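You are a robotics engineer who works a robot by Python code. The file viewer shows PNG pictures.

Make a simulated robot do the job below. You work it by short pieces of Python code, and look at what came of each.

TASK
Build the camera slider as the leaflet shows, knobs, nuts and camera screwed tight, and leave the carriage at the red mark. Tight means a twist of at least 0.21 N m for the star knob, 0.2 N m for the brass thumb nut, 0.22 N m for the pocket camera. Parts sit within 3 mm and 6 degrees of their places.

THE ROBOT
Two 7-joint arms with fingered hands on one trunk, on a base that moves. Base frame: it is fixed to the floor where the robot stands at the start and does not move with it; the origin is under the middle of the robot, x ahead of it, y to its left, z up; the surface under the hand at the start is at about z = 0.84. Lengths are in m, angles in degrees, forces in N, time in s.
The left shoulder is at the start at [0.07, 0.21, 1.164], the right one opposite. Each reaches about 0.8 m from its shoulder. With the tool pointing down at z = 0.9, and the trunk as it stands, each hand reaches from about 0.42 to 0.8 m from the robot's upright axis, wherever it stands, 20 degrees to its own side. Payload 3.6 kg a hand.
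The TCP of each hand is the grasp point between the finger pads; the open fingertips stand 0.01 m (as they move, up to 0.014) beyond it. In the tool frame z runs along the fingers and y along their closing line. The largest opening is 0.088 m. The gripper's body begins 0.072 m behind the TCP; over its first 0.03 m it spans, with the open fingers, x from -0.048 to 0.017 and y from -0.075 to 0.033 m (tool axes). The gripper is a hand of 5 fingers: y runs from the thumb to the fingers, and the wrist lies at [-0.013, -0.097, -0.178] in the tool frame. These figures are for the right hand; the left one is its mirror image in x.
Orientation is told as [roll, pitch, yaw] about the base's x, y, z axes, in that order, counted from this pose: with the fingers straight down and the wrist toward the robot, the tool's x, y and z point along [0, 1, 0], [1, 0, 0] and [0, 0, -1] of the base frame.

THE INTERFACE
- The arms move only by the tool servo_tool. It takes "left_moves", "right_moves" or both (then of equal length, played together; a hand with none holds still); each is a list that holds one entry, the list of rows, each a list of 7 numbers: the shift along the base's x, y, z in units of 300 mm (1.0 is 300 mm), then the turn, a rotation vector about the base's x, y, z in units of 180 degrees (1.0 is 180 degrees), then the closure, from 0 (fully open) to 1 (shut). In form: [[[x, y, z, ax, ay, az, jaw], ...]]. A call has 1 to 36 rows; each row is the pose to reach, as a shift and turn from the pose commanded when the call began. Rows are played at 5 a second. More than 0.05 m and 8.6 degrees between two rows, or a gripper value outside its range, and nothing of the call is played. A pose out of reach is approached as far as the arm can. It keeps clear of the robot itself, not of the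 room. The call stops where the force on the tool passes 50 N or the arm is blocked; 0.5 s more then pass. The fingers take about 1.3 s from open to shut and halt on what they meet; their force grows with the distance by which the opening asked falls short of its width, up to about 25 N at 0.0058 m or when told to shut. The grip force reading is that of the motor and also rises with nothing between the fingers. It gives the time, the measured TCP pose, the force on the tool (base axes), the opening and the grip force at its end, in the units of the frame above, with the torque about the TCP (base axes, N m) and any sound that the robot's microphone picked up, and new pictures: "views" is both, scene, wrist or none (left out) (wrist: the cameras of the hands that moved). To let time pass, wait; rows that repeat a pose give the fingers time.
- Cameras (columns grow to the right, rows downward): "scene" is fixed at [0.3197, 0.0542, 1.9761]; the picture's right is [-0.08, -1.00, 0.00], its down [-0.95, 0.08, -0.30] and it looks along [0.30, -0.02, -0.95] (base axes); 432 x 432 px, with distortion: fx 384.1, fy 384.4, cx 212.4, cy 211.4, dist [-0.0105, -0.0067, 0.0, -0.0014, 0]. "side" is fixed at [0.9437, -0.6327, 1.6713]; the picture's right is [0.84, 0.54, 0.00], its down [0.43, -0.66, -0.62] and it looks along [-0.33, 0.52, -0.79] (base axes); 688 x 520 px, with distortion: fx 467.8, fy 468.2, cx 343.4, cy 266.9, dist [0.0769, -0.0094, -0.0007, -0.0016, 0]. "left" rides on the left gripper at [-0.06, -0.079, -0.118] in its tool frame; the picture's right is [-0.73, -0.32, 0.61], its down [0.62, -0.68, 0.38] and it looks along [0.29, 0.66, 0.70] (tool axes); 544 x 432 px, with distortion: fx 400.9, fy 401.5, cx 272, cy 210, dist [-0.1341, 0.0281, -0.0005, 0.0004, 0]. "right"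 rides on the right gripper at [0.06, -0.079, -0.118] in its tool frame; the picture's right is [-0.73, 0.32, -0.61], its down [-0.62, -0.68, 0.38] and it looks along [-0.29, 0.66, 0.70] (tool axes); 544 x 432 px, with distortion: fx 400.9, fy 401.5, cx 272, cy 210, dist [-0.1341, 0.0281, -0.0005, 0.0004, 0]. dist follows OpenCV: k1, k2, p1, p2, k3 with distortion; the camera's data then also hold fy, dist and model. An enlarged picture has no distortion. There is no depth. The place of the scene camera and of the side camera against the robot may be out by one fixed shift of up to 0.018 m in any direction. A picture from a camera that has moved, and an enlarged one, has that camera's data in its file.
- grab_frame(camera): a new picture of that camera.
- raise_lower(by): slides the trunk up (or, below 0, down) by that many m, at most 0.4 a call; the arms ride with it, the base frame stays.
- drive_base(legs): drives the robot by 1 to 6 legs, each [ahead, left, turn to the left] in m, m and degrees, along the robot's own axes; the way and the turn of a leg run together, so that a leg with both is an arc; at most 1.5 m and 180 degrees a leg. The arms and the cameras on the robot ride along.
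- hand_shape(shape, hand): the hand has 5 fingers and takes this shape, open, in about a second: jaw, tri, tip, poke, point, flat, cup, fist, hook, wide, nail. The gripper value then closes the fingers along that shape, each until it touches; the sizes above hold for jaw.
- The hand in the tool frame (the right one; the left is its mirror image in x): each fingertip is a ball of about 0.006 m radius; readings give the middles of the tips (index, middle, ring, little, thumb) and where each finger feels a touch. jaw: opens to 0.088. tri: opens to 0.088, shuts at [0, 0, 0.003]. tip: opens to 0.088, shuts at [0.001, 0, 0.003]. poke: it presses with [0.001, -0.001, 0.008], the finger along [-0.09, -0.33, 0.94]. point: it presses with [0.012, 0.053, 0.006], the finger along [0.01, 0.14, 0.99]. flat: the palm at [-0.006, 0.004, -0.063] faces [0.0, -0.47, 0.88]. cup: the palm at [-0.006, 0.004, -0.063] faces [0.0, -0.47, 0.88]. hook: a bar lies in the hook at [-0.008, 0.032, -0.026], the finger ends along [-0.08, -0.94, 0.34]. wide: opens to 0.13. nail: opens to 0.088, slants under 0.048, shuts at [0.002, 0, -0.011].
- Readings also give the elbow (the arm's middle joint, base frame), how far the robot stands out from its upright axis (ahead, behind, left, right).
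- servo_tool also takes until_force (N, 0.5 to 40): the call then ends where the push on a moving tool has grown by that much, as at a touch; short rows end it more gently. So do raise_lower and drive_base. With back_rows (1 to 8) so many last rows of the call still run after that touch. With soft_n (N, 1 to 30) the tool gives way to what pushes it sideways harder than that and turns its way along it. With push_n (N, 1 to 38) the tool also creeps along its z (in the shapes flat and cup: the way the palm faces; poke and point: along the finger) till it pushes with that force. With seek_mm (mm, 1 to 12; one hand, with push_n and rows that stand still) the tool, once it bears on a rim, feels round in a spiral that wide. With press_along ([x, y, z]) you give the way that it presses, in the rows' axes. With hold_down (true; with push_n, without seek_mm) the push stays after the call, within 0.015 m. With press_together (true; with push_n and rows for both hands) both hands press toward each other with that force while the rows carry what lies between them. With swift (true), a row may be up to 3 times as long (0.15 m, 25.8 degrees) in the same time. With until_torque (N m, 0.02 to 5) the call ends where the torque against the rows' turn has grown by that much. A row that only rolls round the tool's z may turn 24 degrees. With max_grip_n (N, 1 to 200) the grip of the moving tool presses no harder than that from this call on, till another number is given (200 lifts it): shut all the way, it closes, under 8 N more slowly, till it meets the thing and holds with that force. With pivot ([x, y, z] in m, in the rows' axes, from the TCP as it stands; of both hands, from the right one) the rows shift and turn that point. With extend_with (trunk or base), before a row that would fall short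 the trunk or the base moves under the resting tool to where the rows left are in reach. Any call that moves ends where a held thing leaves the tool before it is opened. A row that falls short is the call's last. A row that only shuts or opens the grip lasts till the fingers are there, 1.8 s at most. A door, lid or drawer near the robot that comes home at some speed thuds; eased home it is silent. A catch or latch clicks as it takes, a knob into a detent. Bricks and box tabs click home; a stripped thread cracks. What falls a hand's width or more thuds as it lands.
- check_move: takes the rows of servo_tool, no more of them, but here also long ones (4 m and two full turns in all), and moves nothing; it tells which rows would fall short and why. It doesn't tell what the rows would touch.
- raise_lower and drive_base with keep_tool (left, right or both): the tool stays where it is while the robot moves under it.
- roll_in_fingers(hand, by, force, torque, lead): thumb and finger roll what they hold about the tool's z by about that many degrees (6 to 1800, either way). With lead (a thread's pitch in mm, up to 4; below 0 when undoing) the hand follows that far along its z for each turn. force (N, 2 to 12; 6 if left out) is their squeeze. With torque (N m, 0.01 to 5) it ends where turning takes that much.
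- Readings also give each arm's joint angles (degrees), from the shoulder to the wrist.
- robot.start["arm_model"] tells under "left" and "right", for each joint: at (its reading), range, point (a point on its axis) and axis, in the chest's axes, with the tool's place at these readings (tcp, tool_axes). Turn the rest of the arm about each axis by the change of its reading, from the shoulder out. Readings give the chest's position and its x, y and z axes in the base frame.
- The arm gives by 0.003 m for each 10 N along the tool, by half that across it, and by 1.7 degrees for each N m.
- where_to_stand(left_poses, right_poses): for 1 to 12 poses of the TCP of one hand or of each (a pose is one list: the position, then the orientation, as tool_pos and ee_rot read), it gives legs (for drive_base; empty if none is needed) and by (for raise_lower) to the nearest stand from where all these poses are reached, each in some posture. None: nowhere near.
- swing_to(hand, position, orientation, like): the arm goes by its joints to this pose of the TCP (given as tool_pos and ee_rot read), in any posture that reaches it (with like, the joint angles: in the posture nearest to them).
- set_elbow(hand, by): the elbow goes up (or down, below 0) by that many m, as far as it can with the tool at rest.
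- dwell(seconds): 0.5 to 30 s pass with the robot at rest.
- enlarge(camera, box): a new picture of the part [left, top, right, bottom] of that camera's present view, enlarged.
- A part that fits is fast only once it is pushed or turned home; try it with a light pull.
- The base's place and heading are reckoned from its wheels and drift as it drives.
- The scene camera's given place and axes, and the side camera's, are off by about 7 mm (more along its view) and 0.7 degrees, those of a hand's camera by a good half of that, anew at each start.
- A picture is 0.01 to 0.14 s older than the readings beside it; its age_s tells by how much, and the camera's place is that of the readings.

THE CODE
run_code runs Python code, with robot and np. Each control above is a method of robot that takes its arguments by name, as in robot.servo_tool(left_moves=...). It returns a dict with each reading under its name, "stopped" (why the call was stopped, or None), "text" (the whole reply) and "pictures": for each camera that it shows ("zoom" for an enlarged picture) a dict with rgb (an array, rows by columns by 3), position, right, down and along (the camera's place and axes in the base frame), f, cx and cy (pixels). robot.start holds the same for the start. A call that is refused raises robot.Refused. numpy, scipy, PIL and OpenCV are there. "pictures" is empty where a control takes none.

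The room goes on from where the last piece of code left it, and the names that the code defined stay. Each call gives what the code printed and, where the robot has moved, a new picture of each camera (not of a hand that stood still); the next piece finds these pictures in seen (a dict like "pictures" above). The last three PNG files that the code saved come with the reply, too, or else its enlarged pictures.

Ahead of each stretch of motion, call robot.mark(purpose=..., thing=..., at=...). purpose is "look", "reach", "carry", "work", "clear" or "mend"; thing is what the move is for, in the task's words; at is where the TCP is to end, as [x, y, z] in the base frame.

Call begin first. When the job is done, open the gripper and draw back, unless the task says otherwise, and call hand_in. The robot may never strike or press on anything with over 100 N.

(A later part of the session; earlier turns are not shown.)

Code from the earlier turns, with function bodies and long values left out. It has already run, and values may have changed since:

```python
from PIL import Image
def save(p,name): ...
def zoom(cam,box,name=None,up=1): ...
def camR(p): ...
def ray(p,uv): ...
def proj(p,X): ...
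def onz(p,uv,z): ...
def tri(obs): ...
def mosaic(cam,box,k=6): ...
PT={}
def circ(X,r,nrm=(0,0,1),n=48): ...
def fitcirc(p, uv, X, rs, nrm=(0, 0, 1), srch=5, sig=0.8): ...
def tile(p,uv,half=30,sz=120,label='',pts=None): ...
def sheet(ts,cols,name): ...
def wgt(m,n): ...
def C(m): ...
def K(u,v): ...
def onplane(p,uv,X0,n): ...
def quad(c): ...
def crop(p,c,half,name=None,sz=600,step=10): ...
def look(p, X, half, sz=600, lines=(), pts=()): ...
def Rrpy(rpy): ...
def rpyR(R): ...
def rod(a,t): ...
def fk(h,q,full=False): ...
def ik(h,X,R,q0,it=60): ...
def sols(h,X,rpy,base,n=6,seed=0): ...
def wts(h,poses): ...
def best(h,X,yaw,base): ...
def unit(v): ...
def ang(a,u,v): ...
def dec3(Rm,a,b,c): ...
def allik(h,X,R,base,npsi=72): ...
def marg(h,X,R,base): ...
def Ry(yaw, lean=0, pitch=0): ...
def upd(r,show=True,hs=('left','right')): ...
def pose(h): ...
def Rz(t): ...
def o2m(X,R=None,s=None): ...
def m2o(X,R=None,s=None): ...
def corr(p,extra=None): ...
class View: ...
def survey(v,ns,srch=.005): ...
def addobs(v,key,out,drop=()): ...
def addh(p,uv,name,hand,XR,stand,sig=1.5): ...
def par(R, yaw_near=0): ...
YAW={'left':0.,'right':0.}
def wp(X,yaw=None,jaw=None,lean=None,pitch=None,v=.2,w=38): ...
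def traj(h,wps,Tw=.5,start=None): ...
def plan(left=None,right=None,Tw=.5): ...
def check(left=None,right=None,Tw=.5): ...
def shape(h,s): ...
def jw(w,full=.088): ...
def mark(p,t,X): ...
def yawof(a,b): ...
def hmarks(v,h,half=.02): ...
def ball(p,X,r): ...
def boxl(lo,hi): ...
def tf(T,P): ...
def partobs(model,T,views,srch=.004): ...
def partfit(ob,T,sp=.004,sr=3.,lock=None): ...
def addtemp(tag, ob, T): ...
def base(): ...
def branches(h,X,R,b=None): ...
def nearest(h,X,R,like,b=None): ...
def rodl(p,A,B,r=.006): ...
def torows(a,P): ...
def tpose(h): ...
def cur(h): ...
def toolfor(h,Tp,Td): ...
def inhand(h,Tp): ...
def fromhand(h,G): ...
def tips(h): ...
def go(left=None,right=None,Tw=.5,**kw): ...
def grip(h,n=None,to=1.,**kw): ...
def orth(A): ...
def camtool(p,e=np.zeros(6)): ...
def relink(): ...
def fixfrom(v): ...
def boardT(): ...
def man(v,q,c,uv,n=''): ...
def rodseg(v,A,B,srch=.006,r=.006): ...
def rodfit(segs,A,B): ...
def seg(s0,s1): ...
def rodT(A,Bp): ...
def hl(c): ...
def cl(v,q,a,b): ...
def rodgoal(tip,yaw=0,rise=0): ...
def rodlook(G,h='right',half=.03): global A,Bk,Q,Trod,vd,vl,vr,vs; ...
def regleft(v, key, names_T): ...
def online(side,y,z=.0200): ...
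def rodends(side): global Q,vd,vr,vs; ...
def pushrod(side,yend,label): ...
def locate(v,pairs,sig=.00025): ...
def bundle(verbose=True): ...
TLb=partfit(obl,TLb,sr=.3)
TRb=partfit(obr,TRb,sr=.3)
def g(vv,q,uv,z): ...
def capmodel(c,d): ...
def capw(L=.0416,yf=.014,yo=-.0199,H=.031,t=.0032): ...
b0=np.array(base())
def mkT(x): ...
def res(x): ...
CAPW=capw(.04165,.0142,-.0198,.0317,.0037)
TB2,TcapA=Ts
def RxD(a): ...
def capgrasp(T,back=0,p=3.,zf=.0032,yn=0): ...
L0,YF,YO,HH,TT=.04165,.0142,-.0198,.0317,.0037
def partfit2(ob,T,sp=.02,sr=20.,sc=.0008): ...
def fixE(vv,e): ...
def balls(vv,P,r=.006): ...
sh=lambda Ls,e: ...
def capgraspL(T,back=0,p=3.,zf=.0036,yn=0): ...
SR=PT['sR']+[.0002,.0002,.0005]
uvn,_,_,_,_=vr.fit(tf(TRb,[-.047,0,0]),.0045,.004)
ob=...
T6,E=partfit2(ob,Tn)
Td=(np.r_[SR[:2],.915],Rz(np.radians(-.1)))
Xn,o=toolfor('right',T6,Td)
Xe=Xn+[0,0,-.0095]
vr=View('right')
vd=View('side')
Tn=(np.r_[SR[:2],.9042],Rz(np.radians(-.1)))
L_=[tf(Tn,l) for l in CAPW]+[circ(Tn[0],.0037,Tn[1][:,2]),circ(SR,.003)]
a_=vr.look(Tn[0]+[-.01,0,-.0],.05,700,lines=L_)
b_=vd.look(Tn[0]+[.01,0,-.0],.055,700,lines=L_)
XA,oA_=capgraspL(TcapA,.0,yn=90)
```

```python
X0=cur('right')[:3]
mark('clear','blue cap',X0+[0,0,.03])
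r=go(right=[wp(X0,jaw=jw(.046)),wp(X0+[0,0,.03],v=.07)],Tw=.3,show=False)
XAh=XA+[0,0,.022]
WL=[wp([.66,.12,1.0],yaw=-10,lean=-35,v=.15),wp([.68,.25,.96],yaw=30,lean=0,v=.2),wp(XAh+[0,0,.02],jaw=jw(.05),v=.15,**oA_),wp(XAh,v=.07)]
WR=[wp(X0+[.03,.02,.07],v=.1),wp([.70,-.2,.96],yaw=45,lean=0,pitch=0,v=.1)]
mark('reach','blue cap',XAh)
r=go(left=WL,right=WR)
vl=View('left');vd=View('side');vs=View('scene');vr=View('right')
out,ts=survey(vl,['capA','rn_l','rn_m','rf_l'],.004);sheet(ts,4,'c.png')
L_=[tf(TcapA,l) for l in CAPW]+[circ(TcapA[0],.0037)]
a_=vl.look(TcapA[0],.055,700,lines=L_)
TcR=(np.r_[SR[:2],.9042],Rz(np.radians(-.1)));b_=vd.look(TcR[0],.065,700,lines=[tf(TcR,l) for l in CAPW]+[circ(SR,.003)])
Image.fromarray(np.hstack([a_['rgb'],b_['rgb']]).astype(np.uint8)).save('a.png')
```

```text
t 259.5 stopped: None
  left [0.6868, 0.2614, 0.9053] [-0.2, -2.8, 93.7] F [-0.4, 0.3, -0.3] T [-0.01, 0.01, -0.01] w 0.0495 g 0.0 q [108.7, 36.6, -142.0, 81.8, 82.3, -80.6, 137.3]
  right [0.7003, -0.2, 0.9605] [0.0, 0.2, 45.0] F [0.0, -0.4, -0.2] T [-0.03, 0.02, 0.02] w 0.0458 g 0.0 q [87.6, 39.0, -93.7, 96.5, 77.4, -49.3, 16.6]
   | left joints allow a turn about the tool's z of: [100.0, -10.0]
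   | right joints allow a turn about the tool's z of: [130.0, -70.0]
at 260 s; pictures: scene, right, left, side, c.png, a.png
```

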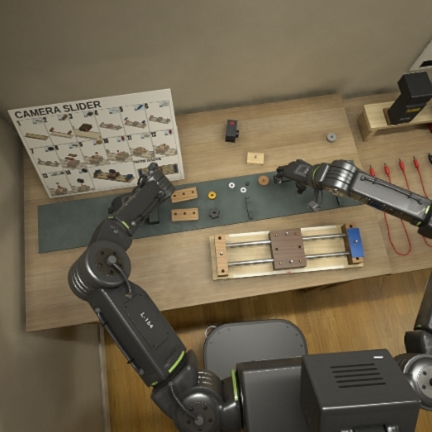

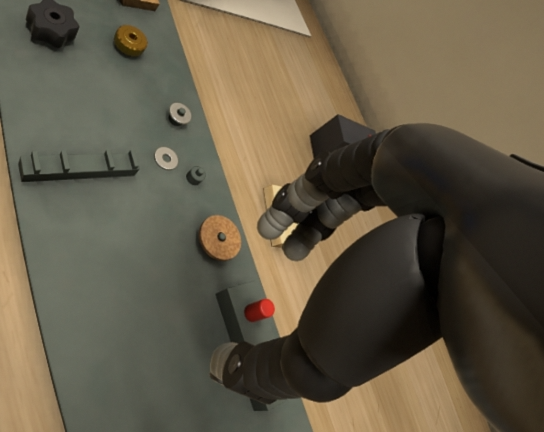

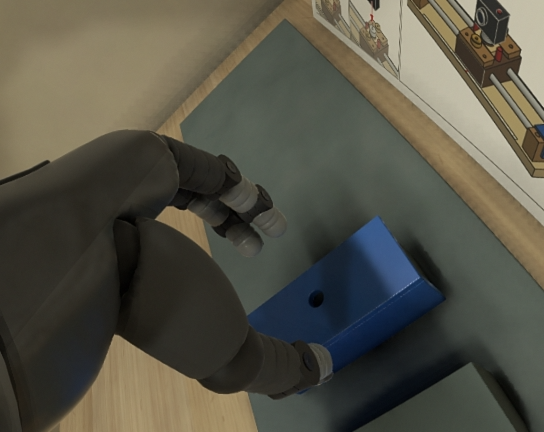

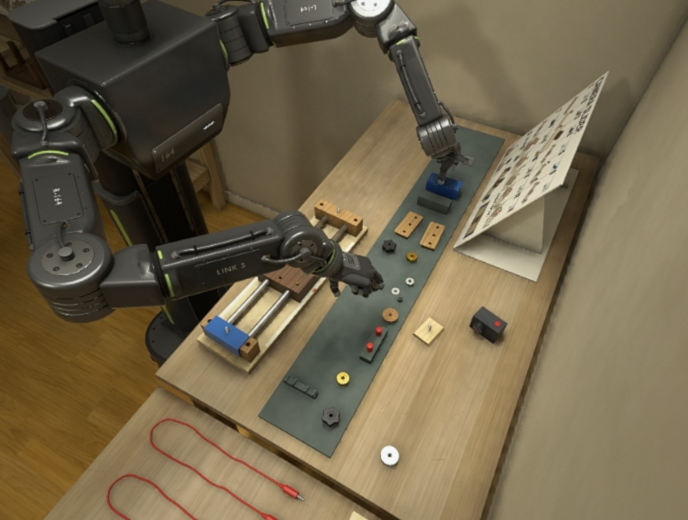

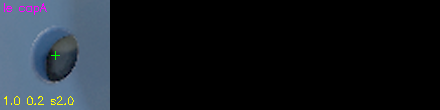

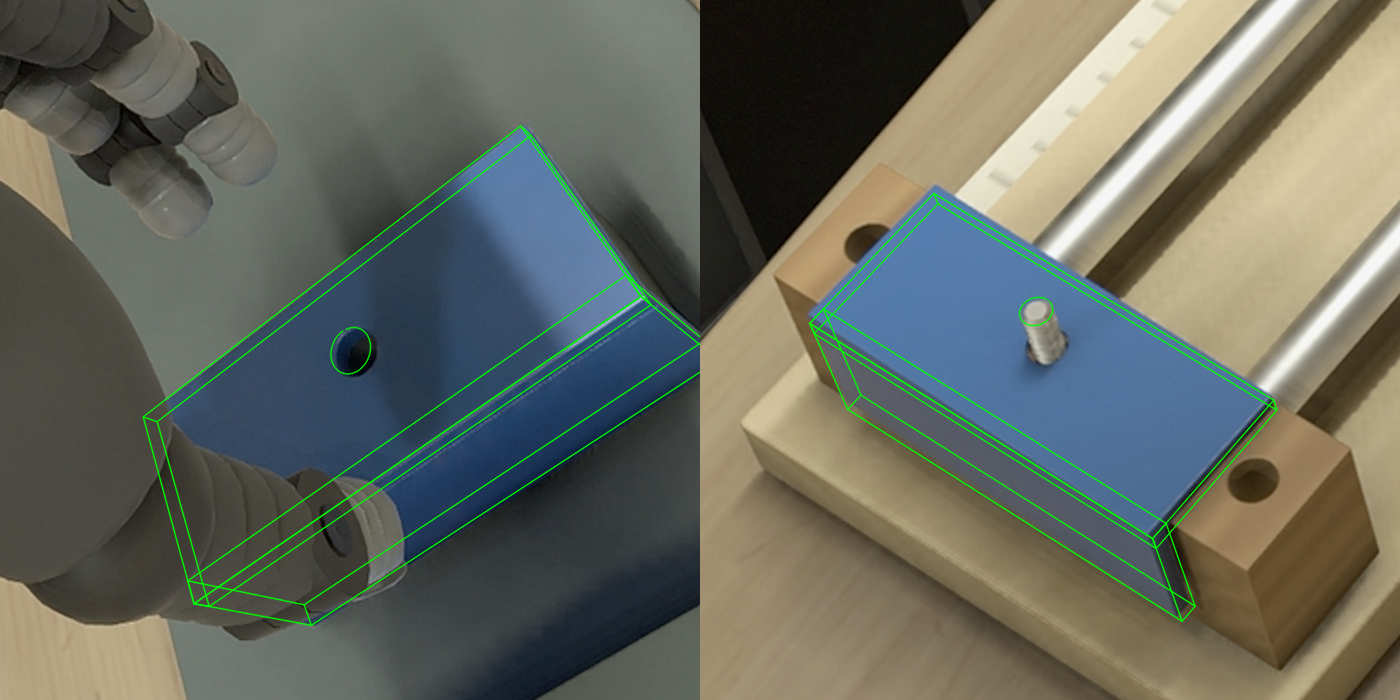

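```python
locate(vl,[(tf(TcapA,[0,0,0]),vl.tov(a_,(354,351))),(tf(TcapA,[L0,YF,0]),vl.tov(a_,(525,126))),(tf(TcapA,[L0,YO,0]),vl.tov(a_,(647,297)))])
XA,oA_=capgrasp(TcapA,.0003,3.5,.0036,90);print(XA,oA_)
mark('reach','blue cap',XA)
r=go(left=[wp(XA,v=.04,jaw=jw(.044),**oA_)],Tw=.4)
vl=View('left');vd=View('side');vs=View('scene')
L_=[tf(TcapA,l) for l in CAPW]+[circ(TcapA[0],.0037)];tp=tips('left')[[0,1,4]];print((tp-TcapA[0])@TcapA[1]*1e3)
a_=vl.look(TcapA[0]+[.008,0,0],.055,700);b_=vd.look(TcapA[0],.05,700,lines=L_+balls(vd,tp))
Image.fromarray(np.hstack([a_['rgb'],b_['rgb']]).astype(np.uint8)).save('a.png')
```

```text
res mm [[0.06, -0.0], [-0.02, -0.01], [-0.1, 0.0]]
left true-read [-1.5  0.7 -1.4] true [0.6853 0.2621 0.9039]
[0.6878 0.261  0.8806] {'yaw': np.float64(93.66606909909939), 'lean': np.float64(6.344159597514434e-16), 'pitch': np.float64(-3.5000000271122826)}
t 260.9 stopped: None
  left [0.6892, 0.2606, 0.8809] [0.0, -3.4, 93.7] F [-0.1, -0.1, -0.1] T [0.03, -0.01, 0.04] w 0.0439 g 0.0 q [104.7, 35.1, -141.6, 78.8, 81.4, -79.2, 137.9]
   | left joints allow a turn about the tool's z of: [100.0, -10.0]
[[  7.9784  25.4383  -1.4194]
 [ -6.8213  24.9304  -1.449 ]
 [  0.5122 -31.619   -3.9073]]
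at 261 s; pictures: scene, left, side, a.png
```

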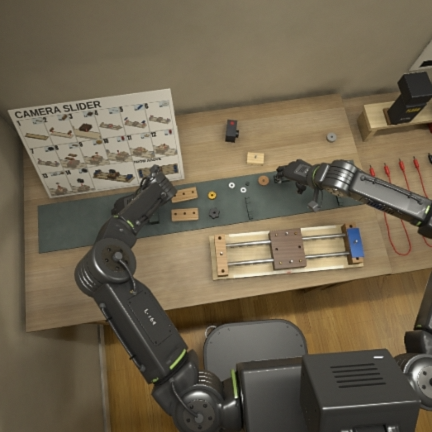

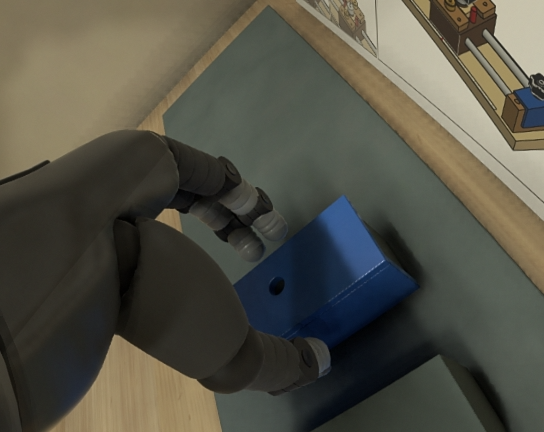

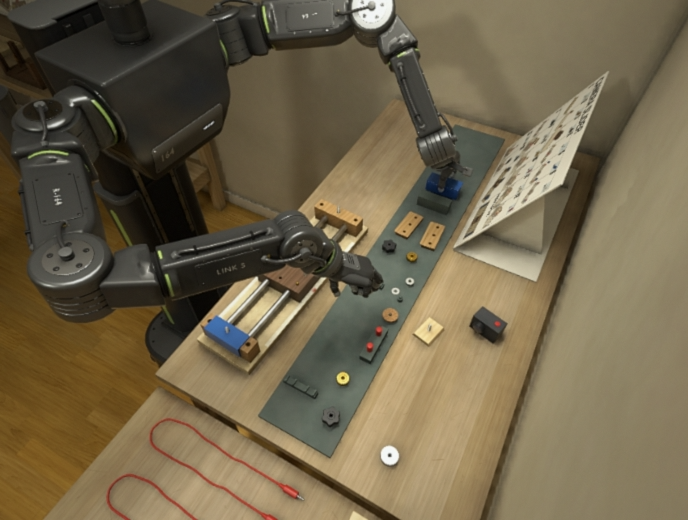

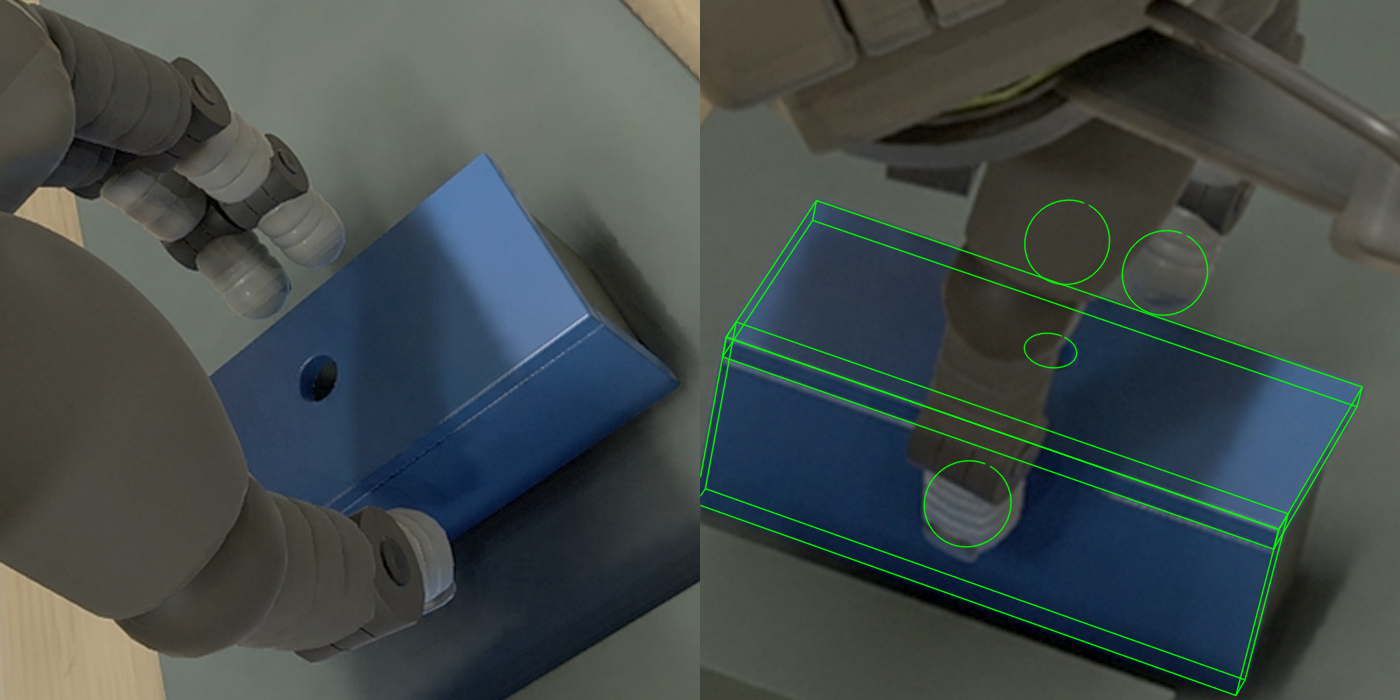

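```python
locate(vl,[(tf(TcapA,[0,0,0]),vl.tov(a_,(318,378))),(tf(TcapA,[L0,YF,0]),vl.tov(a_,(486,152))),(tf(TcapA,[L0,YO,0]),vl.tov(a_,(592,314))),(tf(TcapA,[L0,YO,-HH]),vl.tov(a_,(681,382)))])
tp=tips('left')[[0,1,4]];d=(tp-TcapA[0])@TcapA[1]*1e3;print(d)
```

```text
res mm [[0.13, -0.42], [-0.09, 0.11], [-0.17, -0.06], [0.05, 0.32]]
left true-read [-0.6  0.5  0.4] true [0.6886 0.2611 0.8813]
[[  8.0767  25.6834  -0.9269]
 [ -6.7233  25.1852  -0.9408]
 [  0.5705 -31.3705  -3.3722]]
at 261 s; pictures: none, as the robot has not moved
```

```python
r=grip('left',6)
X0=cur('left')[:3]
Gcap=inhand('left',TcapA)
mark('carry','blue cap',X0+[0,0,.008])
r=go(left=[wp(X0+[0,0,.008],v=.02)],Tw=.3)
vl=View('left');vd=View('side');Tn=fromhand('left',Gcap)
L_=[tf(Tn,l) for l in CAPW]+[circ(Tn[0],.0037)]
a_=vl.look(Tn[0]+[.008,0,0],.055,700,lines=L_);b_=vd.look(Tn[0],.055,700,lines=L_)
Image.fromarray(np.hstack([a_['rgb'],b_['rgb']]).astype(np.uint8)).save('a.png')
Image.fromarray(np.hstack([a_['clean'],b_['clean']]).astype(np.uint8)).save('b.png')
```

```text
t 262.1 stopped: None
  left [0.6892, 0.2606, 0.8805] [0.0, -3.4, 93.7] F [0.8, -0.2, -0.3] T [0.02, 0.02, 0.02] w 0.0303 g 5.7 q [104.7, 35.1, -141.6, 78.8, 81.4, -79.1, 137.9]
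   | left_mean force: [0.07, 0.16, -0.06]
   | left_touch: [[-0.008, 0.0166, 0.0025], [0.0067, 0.016, 0.0032], -, -, [0.0, -0.0195, 0.0034]]
   | right_mean force: [-0.04, 0.22, 0.08]
   | left joints allow a turn about the tool's z of: [100.0, -10.0]
   tips [[-0.0084, 0.0192, 0.0027], [0.007, 0.0194, 0.0032], [0.021, -0.0057, -0.0485], [0.0299, -0.0064, -0.054], [0.0001, -0.0233, 0.0019]]
t 263.3 stopped: None
  left [0.6905, 0.2597, 0.8869] [0.0, -3.4, 93.7] F [0.5, -0.5, -1.2] T [0.01, -0.03, -0.01] w 0.0296 g 6.4 q [105.5, 35.3, -141.3, 79.3, 81.6, -79.9, 137.7]
   | left_touch: [[-0.007, 0.0157, 0.0033], [0.0084, 0.016, 0.0028], -, -, [0.0001, -0.0187, 0.003]]
   | left joints allow a turn about the tool's z of: [100.0, -10.0]
at 263 s; pictures: scene, left, side, a.png, b.png
```

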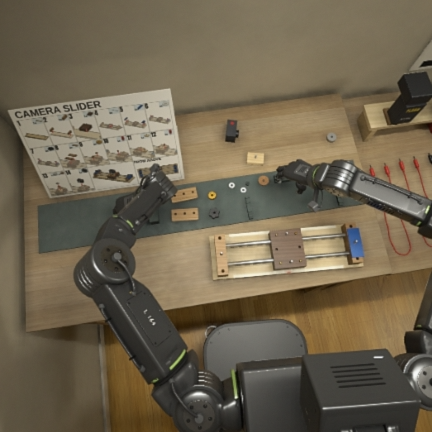

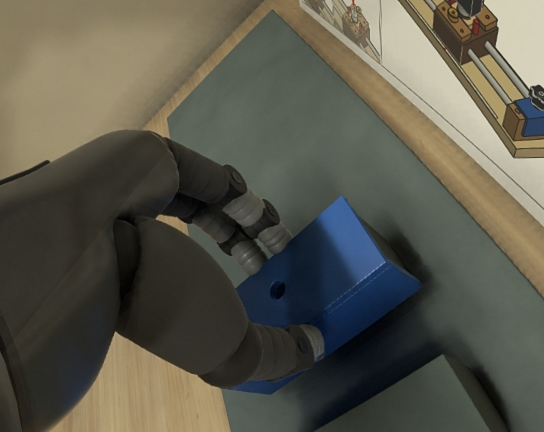

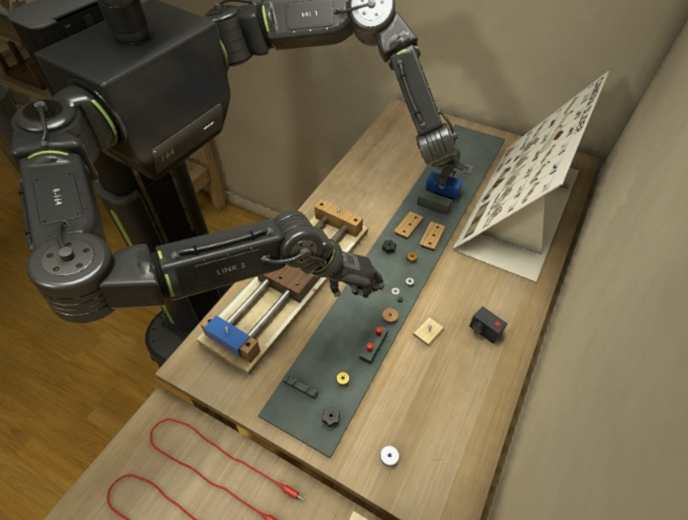

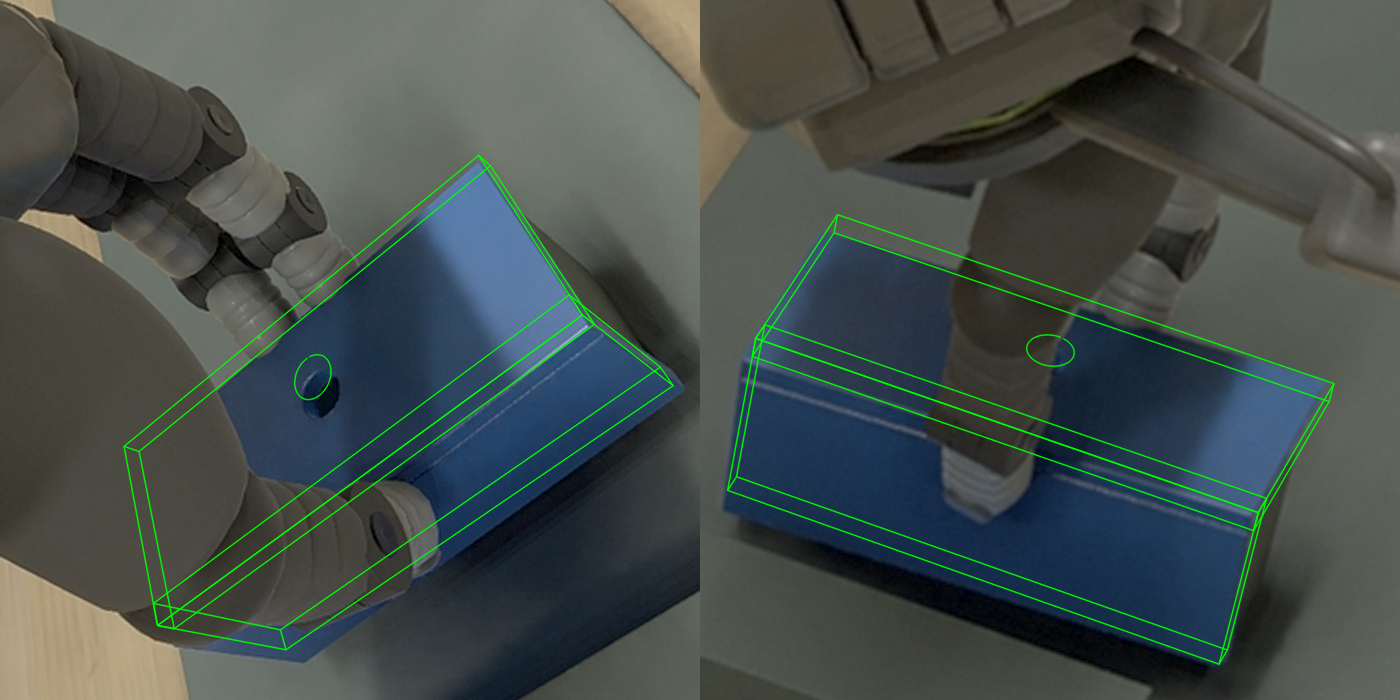

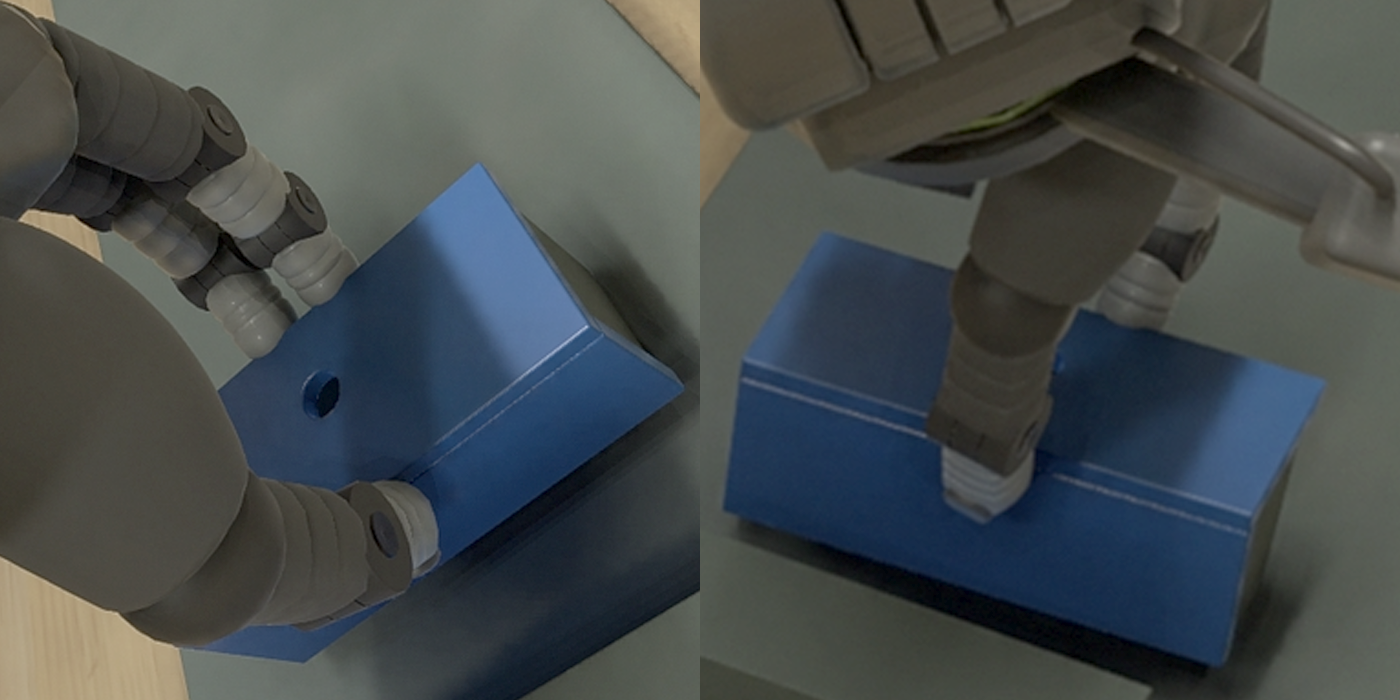

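```python
ob=[man(vl,a_,[0,0,0],(321,394),'h'),man(vl,a_,[L0,YF,0],(479,162),'a'),man(vl,a_,[L0,YO,0],(591,326),'b'),man(vl,a_,[L0,YO,-HH],(685,389),'c'),man(vl,a_,[-L0,YO,-HH],(304,664),'e'),
man(vd,b_,[-L0,YF,0],(124,230),'f'),man(vd,b_,[L0,YF,0],(626,382),'a'),man(vd,b_,[L0,YO,0],(552,515),'b'),man(vd,b_,[-L0,YO,0],(42,359),'d'),man(vd,b_,[-L0,YO,-HH],(23,511),'e'),man(vd,b_,[L0,YO,-HH],(522,668),'c')]
T6,E=partfit2(ob,Tn);fixE(vl,E['left'])
tp=tips('left')[[0,1,4]];print((tp-T6[0])@T6[1]*1e3)
Gcap=inhand('left',T6)
SL=PT['sL']+[.0,.0,.0005]
Td=(SL+[0,.002,.046],Rz(np.radians(179.9)))
sv=YAW['left'];YAW['left']=-90;Xn,o=toolfor('left',T6,Td);YAW['left']=sv;print(Xn,o)
X0=cur('left')[:3]
WL=[wp(X0+[0,0,.04],v=.08,pitch=0),wp([.655,.22,.975],yaw=45,v=.15),wp([.56,.07,.985],yaw=-60,v=.15),wp(Xn+[0,.005,.015],v=.15,**o),wp(Xn,v=.07)]
r=check(left=WL)
```

```text
part at [0.6882 0.26   0.887 ] rpy [ 1.19 -1.98  4.47] cam err {'left': [-0.5, 0.0, 0.6]} res {'leh': [-0.21, -0.13], 'lea': [0.07, 0.09], 'leb': [0.01, 0.06], 'lec': [0.07, -0.01], 'lee': [-0.02, 0.0], 'sif': [-0.12, 0.15], 'sia': [-0.04, -0.05], 'sib': [0.01, 0.09], 'sid': [0.24, 0.07], 'sie': [0.1, -0.04], 'sic': [-0.16, -0.16]}
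left true [0.6891 0.2599 0.8873]
[[  7.9121  20.2531  -2.539 ]
 [ -6.8763  20.5534  -2.0263]
 [  0.8016 -24.1695  -2.6623]]
[0.5316 0.0097 0.9644] {'yaw': np.float64(-90.9447181231032), 'lean': np.float64(1.9729430069293905), 'pitch': np.float64(-1.990326909704884)}
31 rows: every row is in reach
left fingertips at the last pose, as now bent (base frame): [[0.524, -0.011, 0.963], [0.539, -0.011, 0.964], [0.551, 0.015, 1.02], [0.561, 0.016, 1.025], [0.532, 0.033, 0.963]]
at 263 s; pictures: scene, side
```

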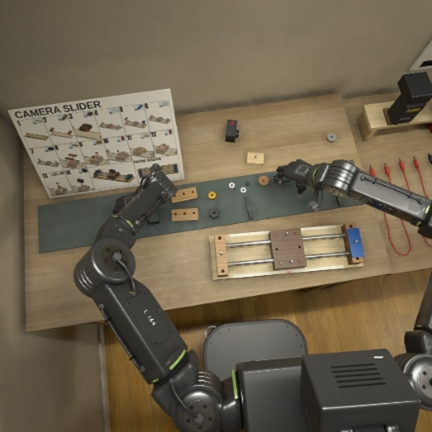

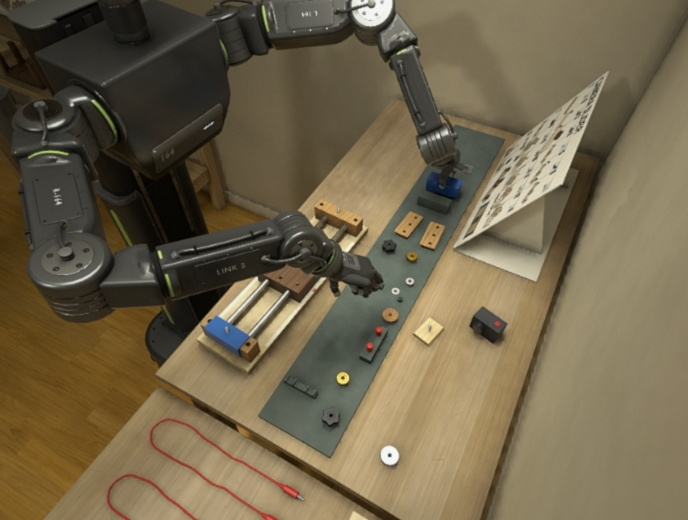

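```python
Xq=Xn+[0,.0008,-.034]
WL=WL[:-1]+[wp(Xn+[0,.001,-.005],v=.08),wp(Xq,v=.05)]
mark('carry','blue cap',Xq)
r=go(left=WL)
vl=View('left');vd=View('side');vs=View('scene');Tn=fromhand('left',Gcap)
L_=[tf(Tn,l) for l in CAPW]+[circ(Tn[0],.0037),circ(SL,.003)]
a_=vl.look(Tn[0]+[-.012,0,-.01],.055,700,lines=L_);b_=vd.look(Tn[0]+[0,0,-.01],.065,700,lines=L_)
Image.fromarray(np.hstack([a_['rgb'],b_['rgb']]).astype(np.uint8)).save('a.png')
Image.fromarray(np.hstack([a_['clean'],b_['clean']]).astype(np.uint8)).save('b.png')
```

```text
t 270.5 stopped: None
  left [0.5321, 0.0086, 0.9315] [1.9, -2.5, -91.2] F [-0.2, 0.1, -0.3] T [-0.04, -0.01, 0.02] w 0.0297 g 6.3 q [97.3, 60.9, -114.2, 120.7, 111.9, -40.4, -48.0]
   | left_touch: [[-0.0069, 0.0149, 0.0031], [0.0077, 0.0159, 0.003], -, -, [-0.0003, -0.0192, 0.0027]]
   | left joints allow a turn about the tool's z of: [160.0, -20.0]
at 271 s; pictures: scene, left, side, a.png, b.png
```

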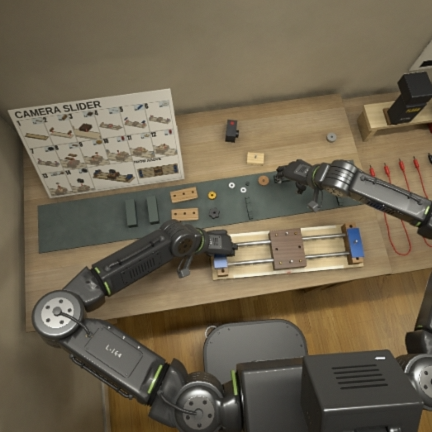

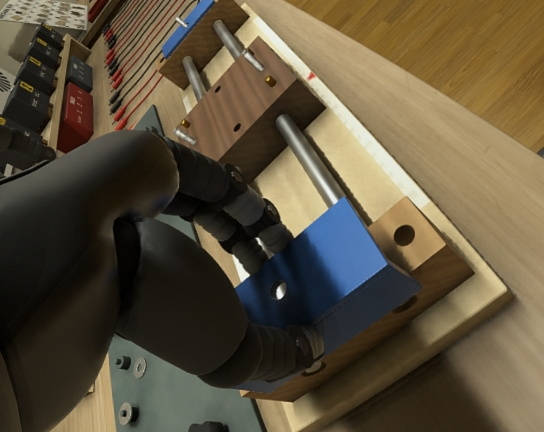

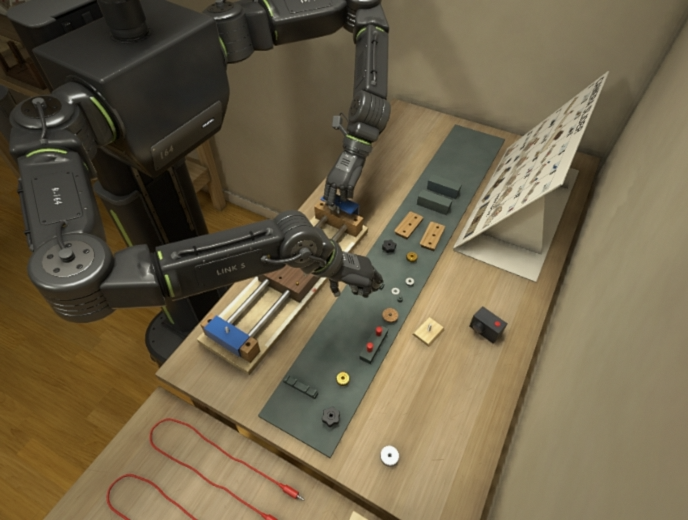

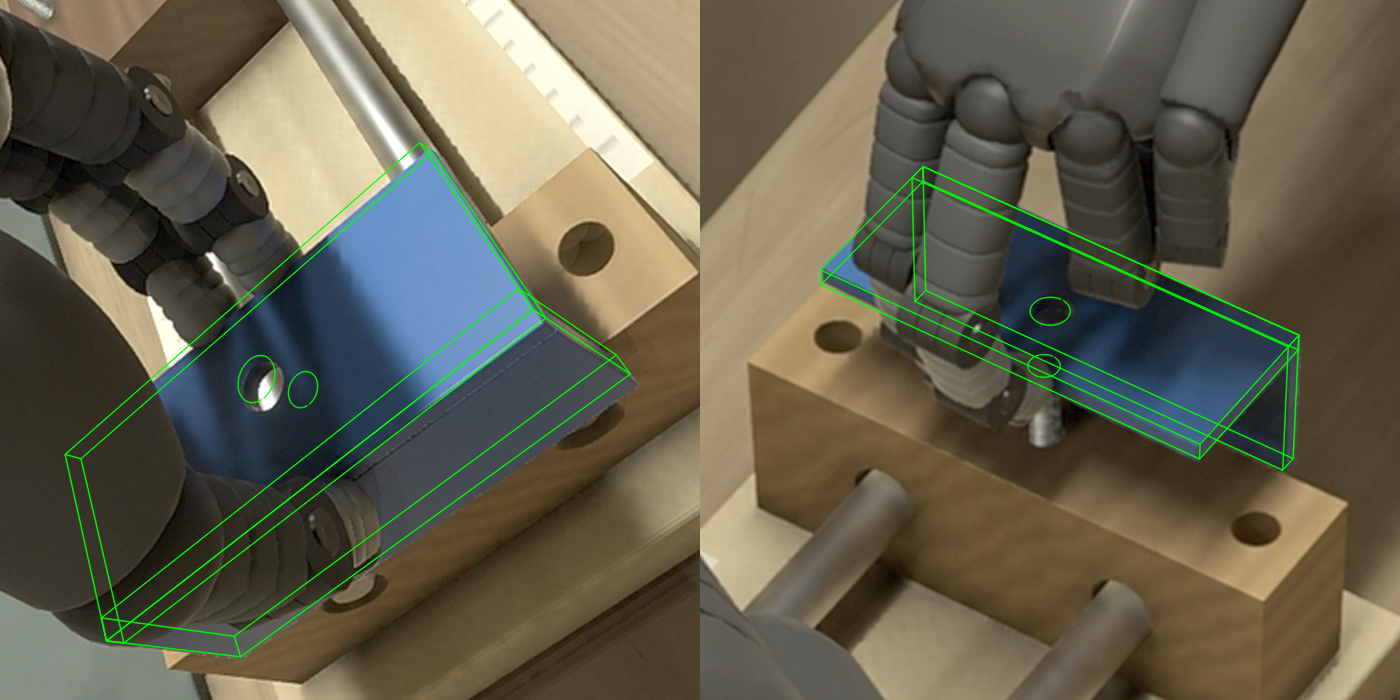

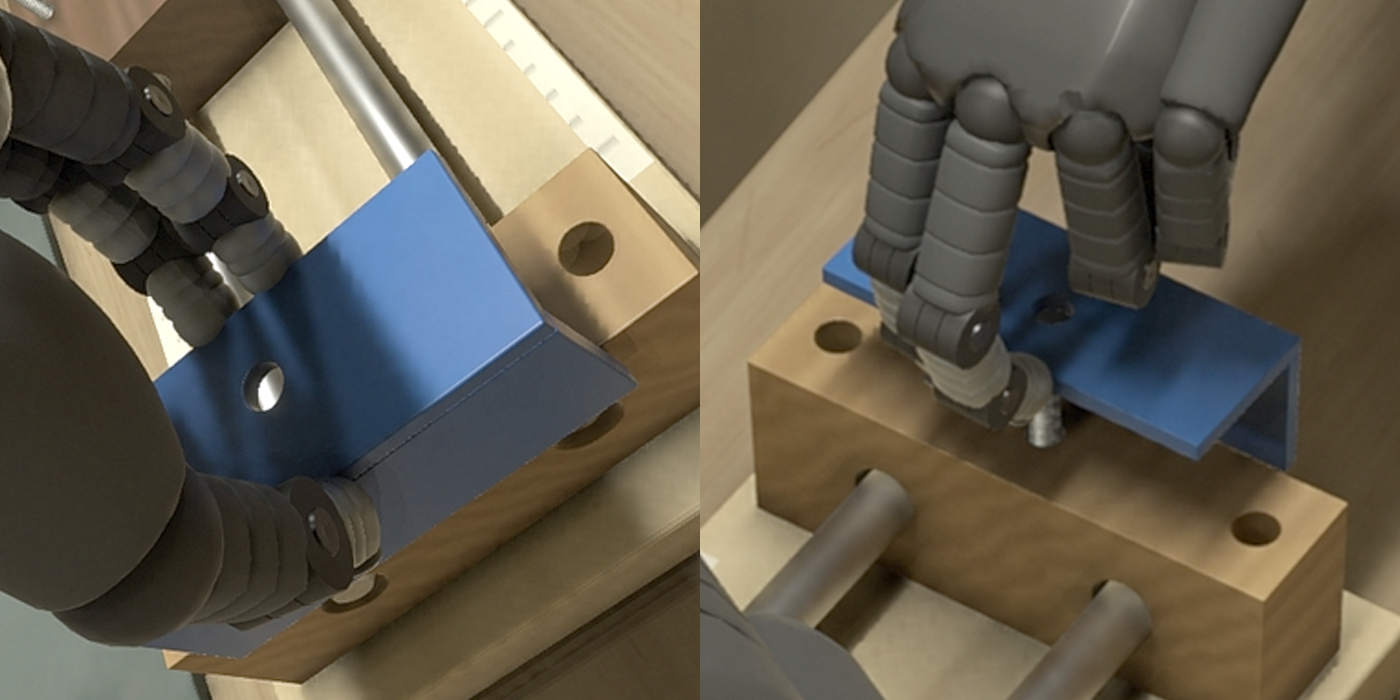

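```python
uvn,_,_,_,_=vl.fit(tf(TLb,[-.047,0,0]),.0045,.004)
for s_ in(-1,1):
    u,_,_,_,_=vd.fit(tf(TLb,[s_*.047,0,0]),.0045,.004);print('side hole',onz(vd.c(),u,TLb[0][2])-tf(TLb,[s_*.047,0,0]))
ob=[man(vl,a_,[0,0,0],(263,386),'h'),man(vl,a_,[L0,YF,0],(432,149),'a'),man(vl,a_,[L0,YO,0],(546,319),'b'),man(vl,a_,[L0,YO,-HH],(638,384),'c'),man(vl,a_,[-L0,YO,-HH],(247,657),'e'),
man(vd,b_,[0,0,0],(351,308),'h'),man(vd,b_,[L0,YF,0],(122,267),'a'),man(vd,b_,[-L0,YF,0],(498,445),'f'),man(vd,b_,[-L0,YO,0],(600,335),'d')]
T6,E=partfit2(ob,Tn);fixE(vl,E['left'])
print('near hole with cam err',onz(vl.c(),uvn,TLb[0][2]-E['left'][2])+E['left']-tf(TLb,[-.047,0,0]), 'hole-stud',T6[0]-SL)
print('stud base from side',onz(vd.c(),vd.tov(b_,(345,437)),.9006),TLb[0],SL)
```

```text
side hole [ 0.0001 -0.0002  0.    ]
side hole [ 0.0001 -0.0002 -0.    ]
part at [0.5323 0.0105 0.9298] rpy [  0.72  -0.01 178.89] cam err {'left': [-0.0, 0.2, 0.4]} res {'leh': [0.29, -0.32], 'lea': [-0.16, 0.06], 'leb': [-0.21, 0.18], 'lec': [0.23, -0.14], 'lee': [-0.17, 0.22], 'sih': [0.02, 0.28], 'sia': [0.09, -0.13], 'sif': [0.05, -0.28], 'sid': [-0.17, 0.16]}
left true [0.5316 0.0112 0.9313]
near hole with cam err [-0.0003  0.001   0.    ] hole-stud [-0.0002  0.003   0.0117]
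stud base from side [0.5333 0.0066 0.9006] [0.5322 0.0079 0.9007] [0.5325 0.0075 0.9181]
at 271 s; pictures: 796_zoom.png
```

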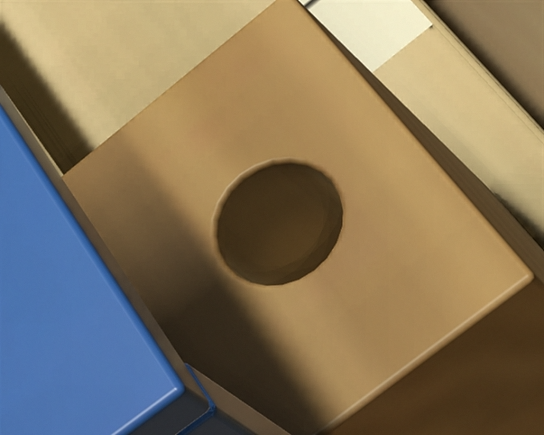

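```python
T6=(T6[0]-[0,.0003,0],T6[1]);Gcap=inhand('left',T6)
Td=(SL+[0,0,.0075],Rz(np.radians(179.9)));Xn,o=toolfor('left',T6,Td)
Xe=np.r_[Xn[:2],Xn[2]-(Td[0][2]-.9056)]
mark('carry','blue cap',Xe)
r=go(left=[wp(Xn,v=.008,**o),wp(Xe,v=.02)],Tw=.3,until_force=2.2)
vl=View('left');vd=View('side');TcL=(np.r_[SL[:2],.9047],Rz(np.radians(179.9)))
L_=[tf(TcL,l) for l in CAPW]+[circ(TcL[0],.0037),circ(SL,.003)]
a_=vl.look(TcL[0]+[-.01,0,-.0],.05,700,lines=L_);b_=vd.look(TcL[0],.06,700,lines=L_)
Image.fromarray(np.hstack([a_['rgb'],b_['rgb']]).astype(np.uint8)).save('a.png')
```

```text
t 273.0 stopped: None
  left [0.5328, 0.0073, 0.9064] [2.2, -1.8, -90.4] F [-0.9, -0.3, -1.0] T [0.0, 0.02, 0.02] w 0.0303 g 5.8 q [94.8, 59.4, -115.8, 120.1, 107.4, -37.1, -45.7]
   | left_touch: [[-0.0081, 0.0162, 0.0025], [0.0074, 0.0154, 0.0025], -, -, [0.0004, -0.019, 0.0021]]
   | left joints allow a turn about the tool's z of: [160.0, -10.0]
at 273 s; pictures: scene, left, side, a.png
```

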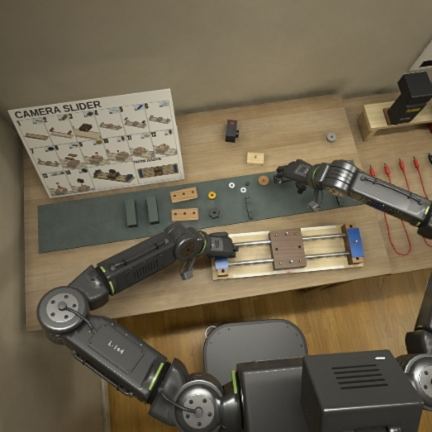

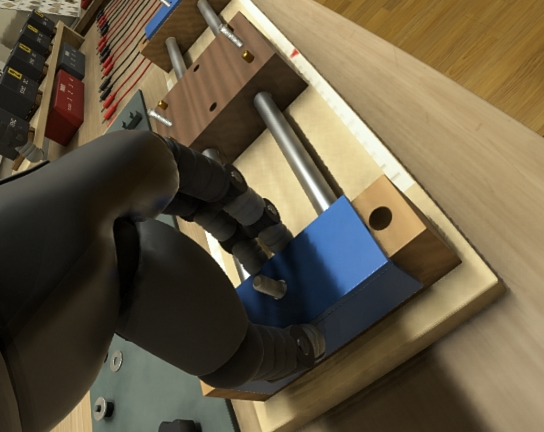

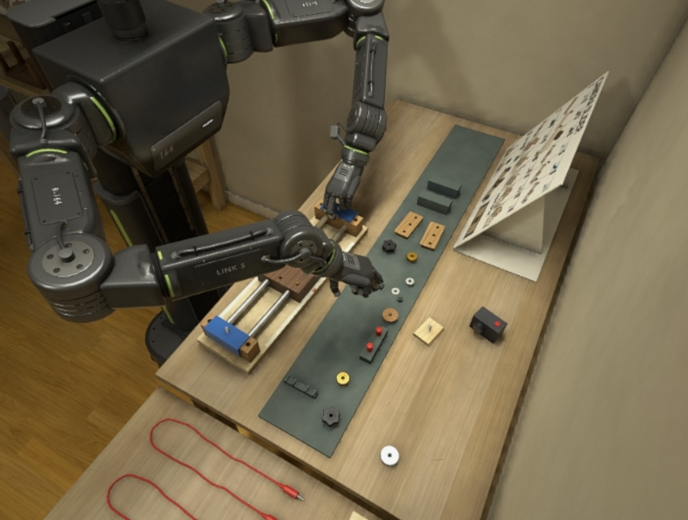

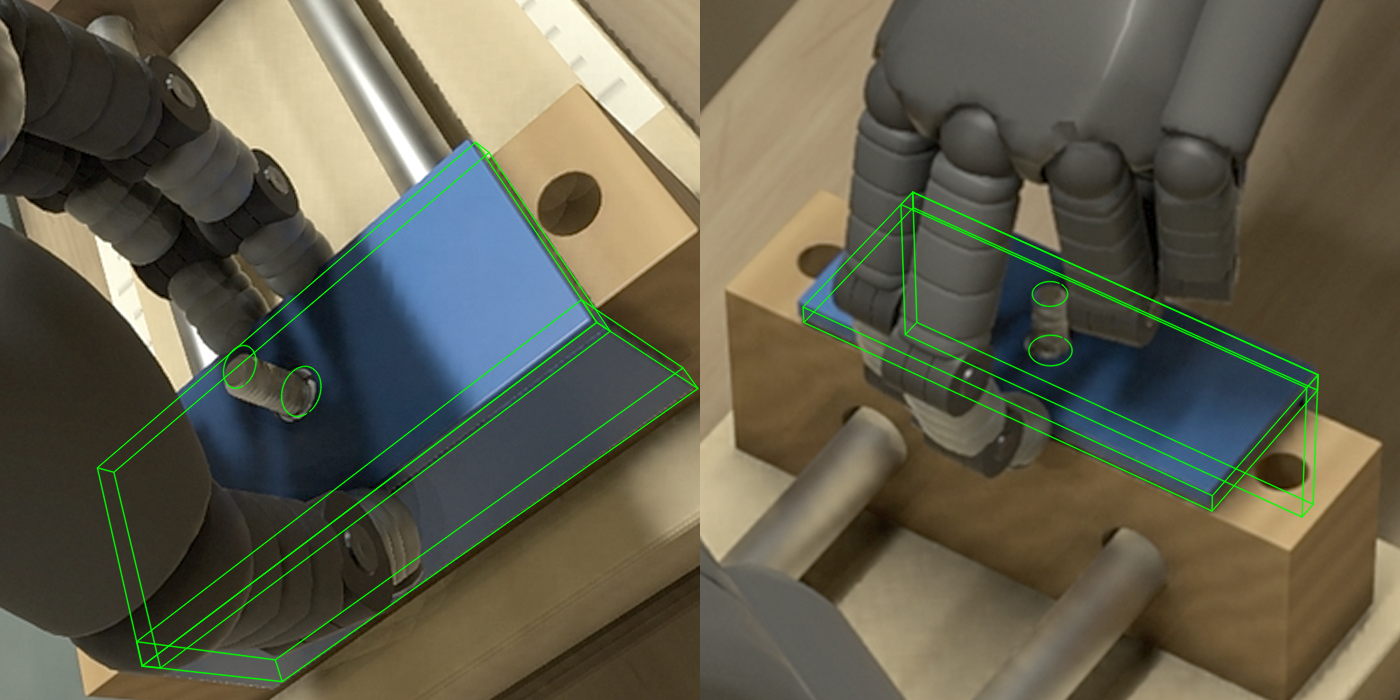

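```python
vr=View('right');vd=View('side');vs=View('scene');vl=View('left')
ims=[]
for n,hf in(('w1',.018),('w2',.028),('knobL',.028),('nutL',.022),('cork',.025)):
    ims.append([vr.look(PT[n],hf,300)['rgb'],vd.look(PT[n],hf,300)['rgb'],vl.look(PT[n],hf,300)['rgb'] if vl.inside(PT[n],0) else vs.look(PT[n],hf,300)['rgb']])
Image.fromarray(np.vstack([np.hstack([i[k] for i in ims]) for k in range(3)]).astype(np.uint8)).save('a.png')
```

```text
at 273 s; pictures: a.png
```

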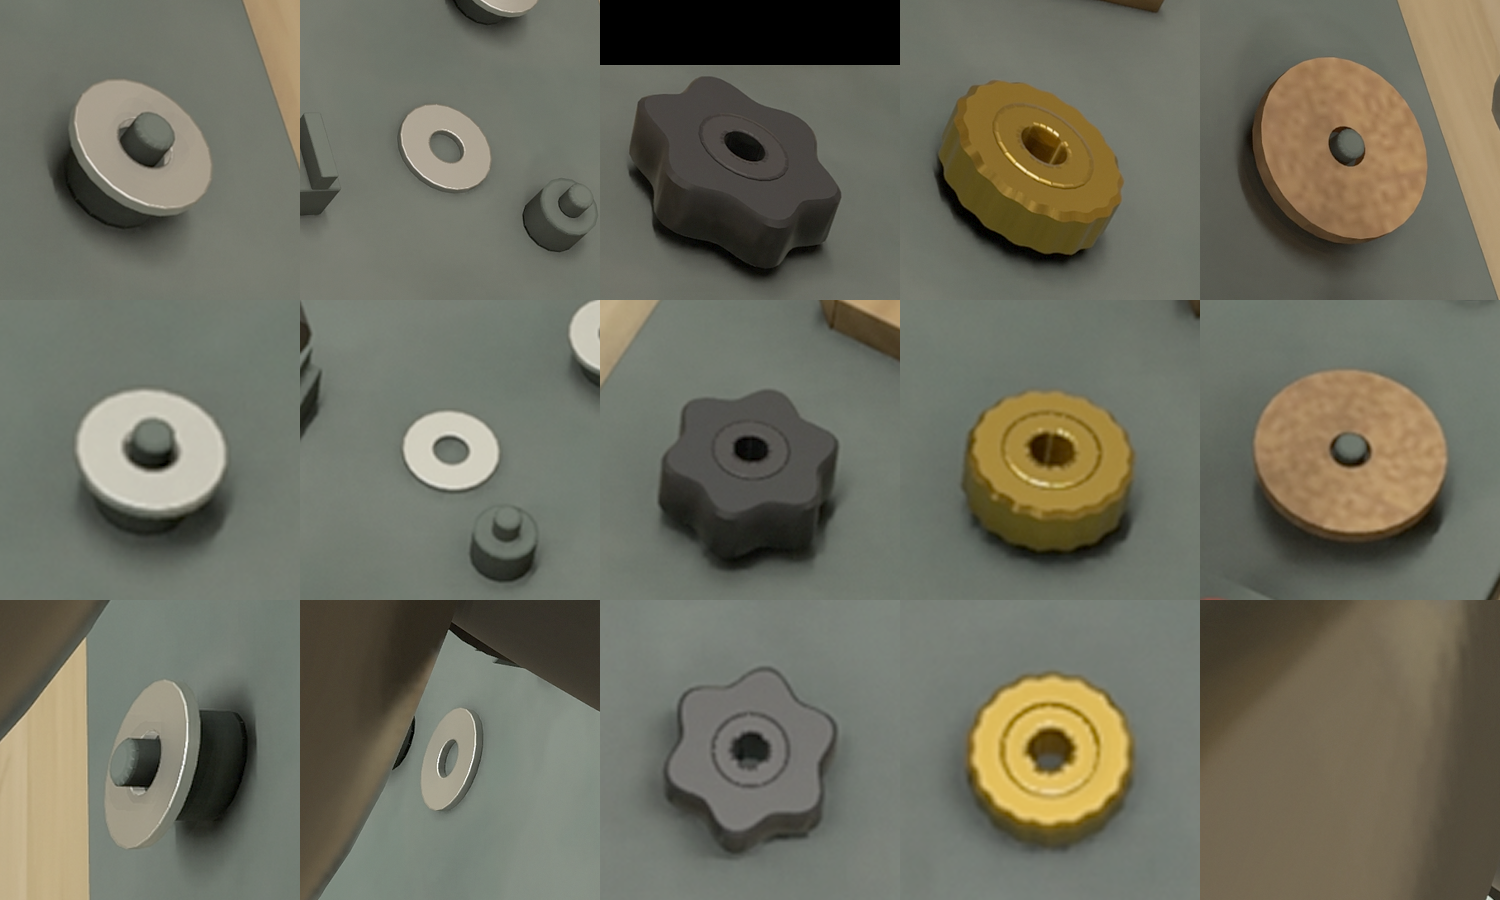

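```python
X0=cur('left')[:3]
mark('clear','blue cap',X0+[.02,0,.05])
r=go(left=[wp(X0,jaw=jw(.046)),wp(X0+[0,0,.025],v=.07),wp(X0+[.02,0,.05],v=.1)],Tw=.3,show=False)
mark('reach','washer',PT['w1']+[0,0,.03])
shape('left','nail');shape('right','nail')
b0=np.array(base())
for yw in(-90,-70,-45,-20): print(yw,int(marg('left',PT['w1'],Ry(yw),b0)),int(marg('left',SL,Ry(yw),b0)),'|',int(marg('right',PT['w2'],Ry(-yw),b0)),int(marg('right',SR,Ry(-yw),b0)))
```

```text
left nail 0.0861 [[-0.0003, 0.0474, 0.002], [0.0072, -0.0028, -0.0386], [0.0208, -0.0048, -0.0468], [0.0295, -0.0071, -0.0513], [-0.0003, -0.0501, 0.0012]]
right nail 0.0813 [[0.0002, 0.049, 0.0024], [-0.0075, -0.0022, -0.0369], [-0.0207, -0.0062, -0.0474], [-0.0305, -0.0066, -0.0524], [0.0003, -0.0504, 0.001]]
-90 22 25 | 16 26
-70 38 17 | 32 23
-45 44 9 | 36 14
-20 39 4 | 32 6
at 277 s; pictures: scene, right, left, side
```

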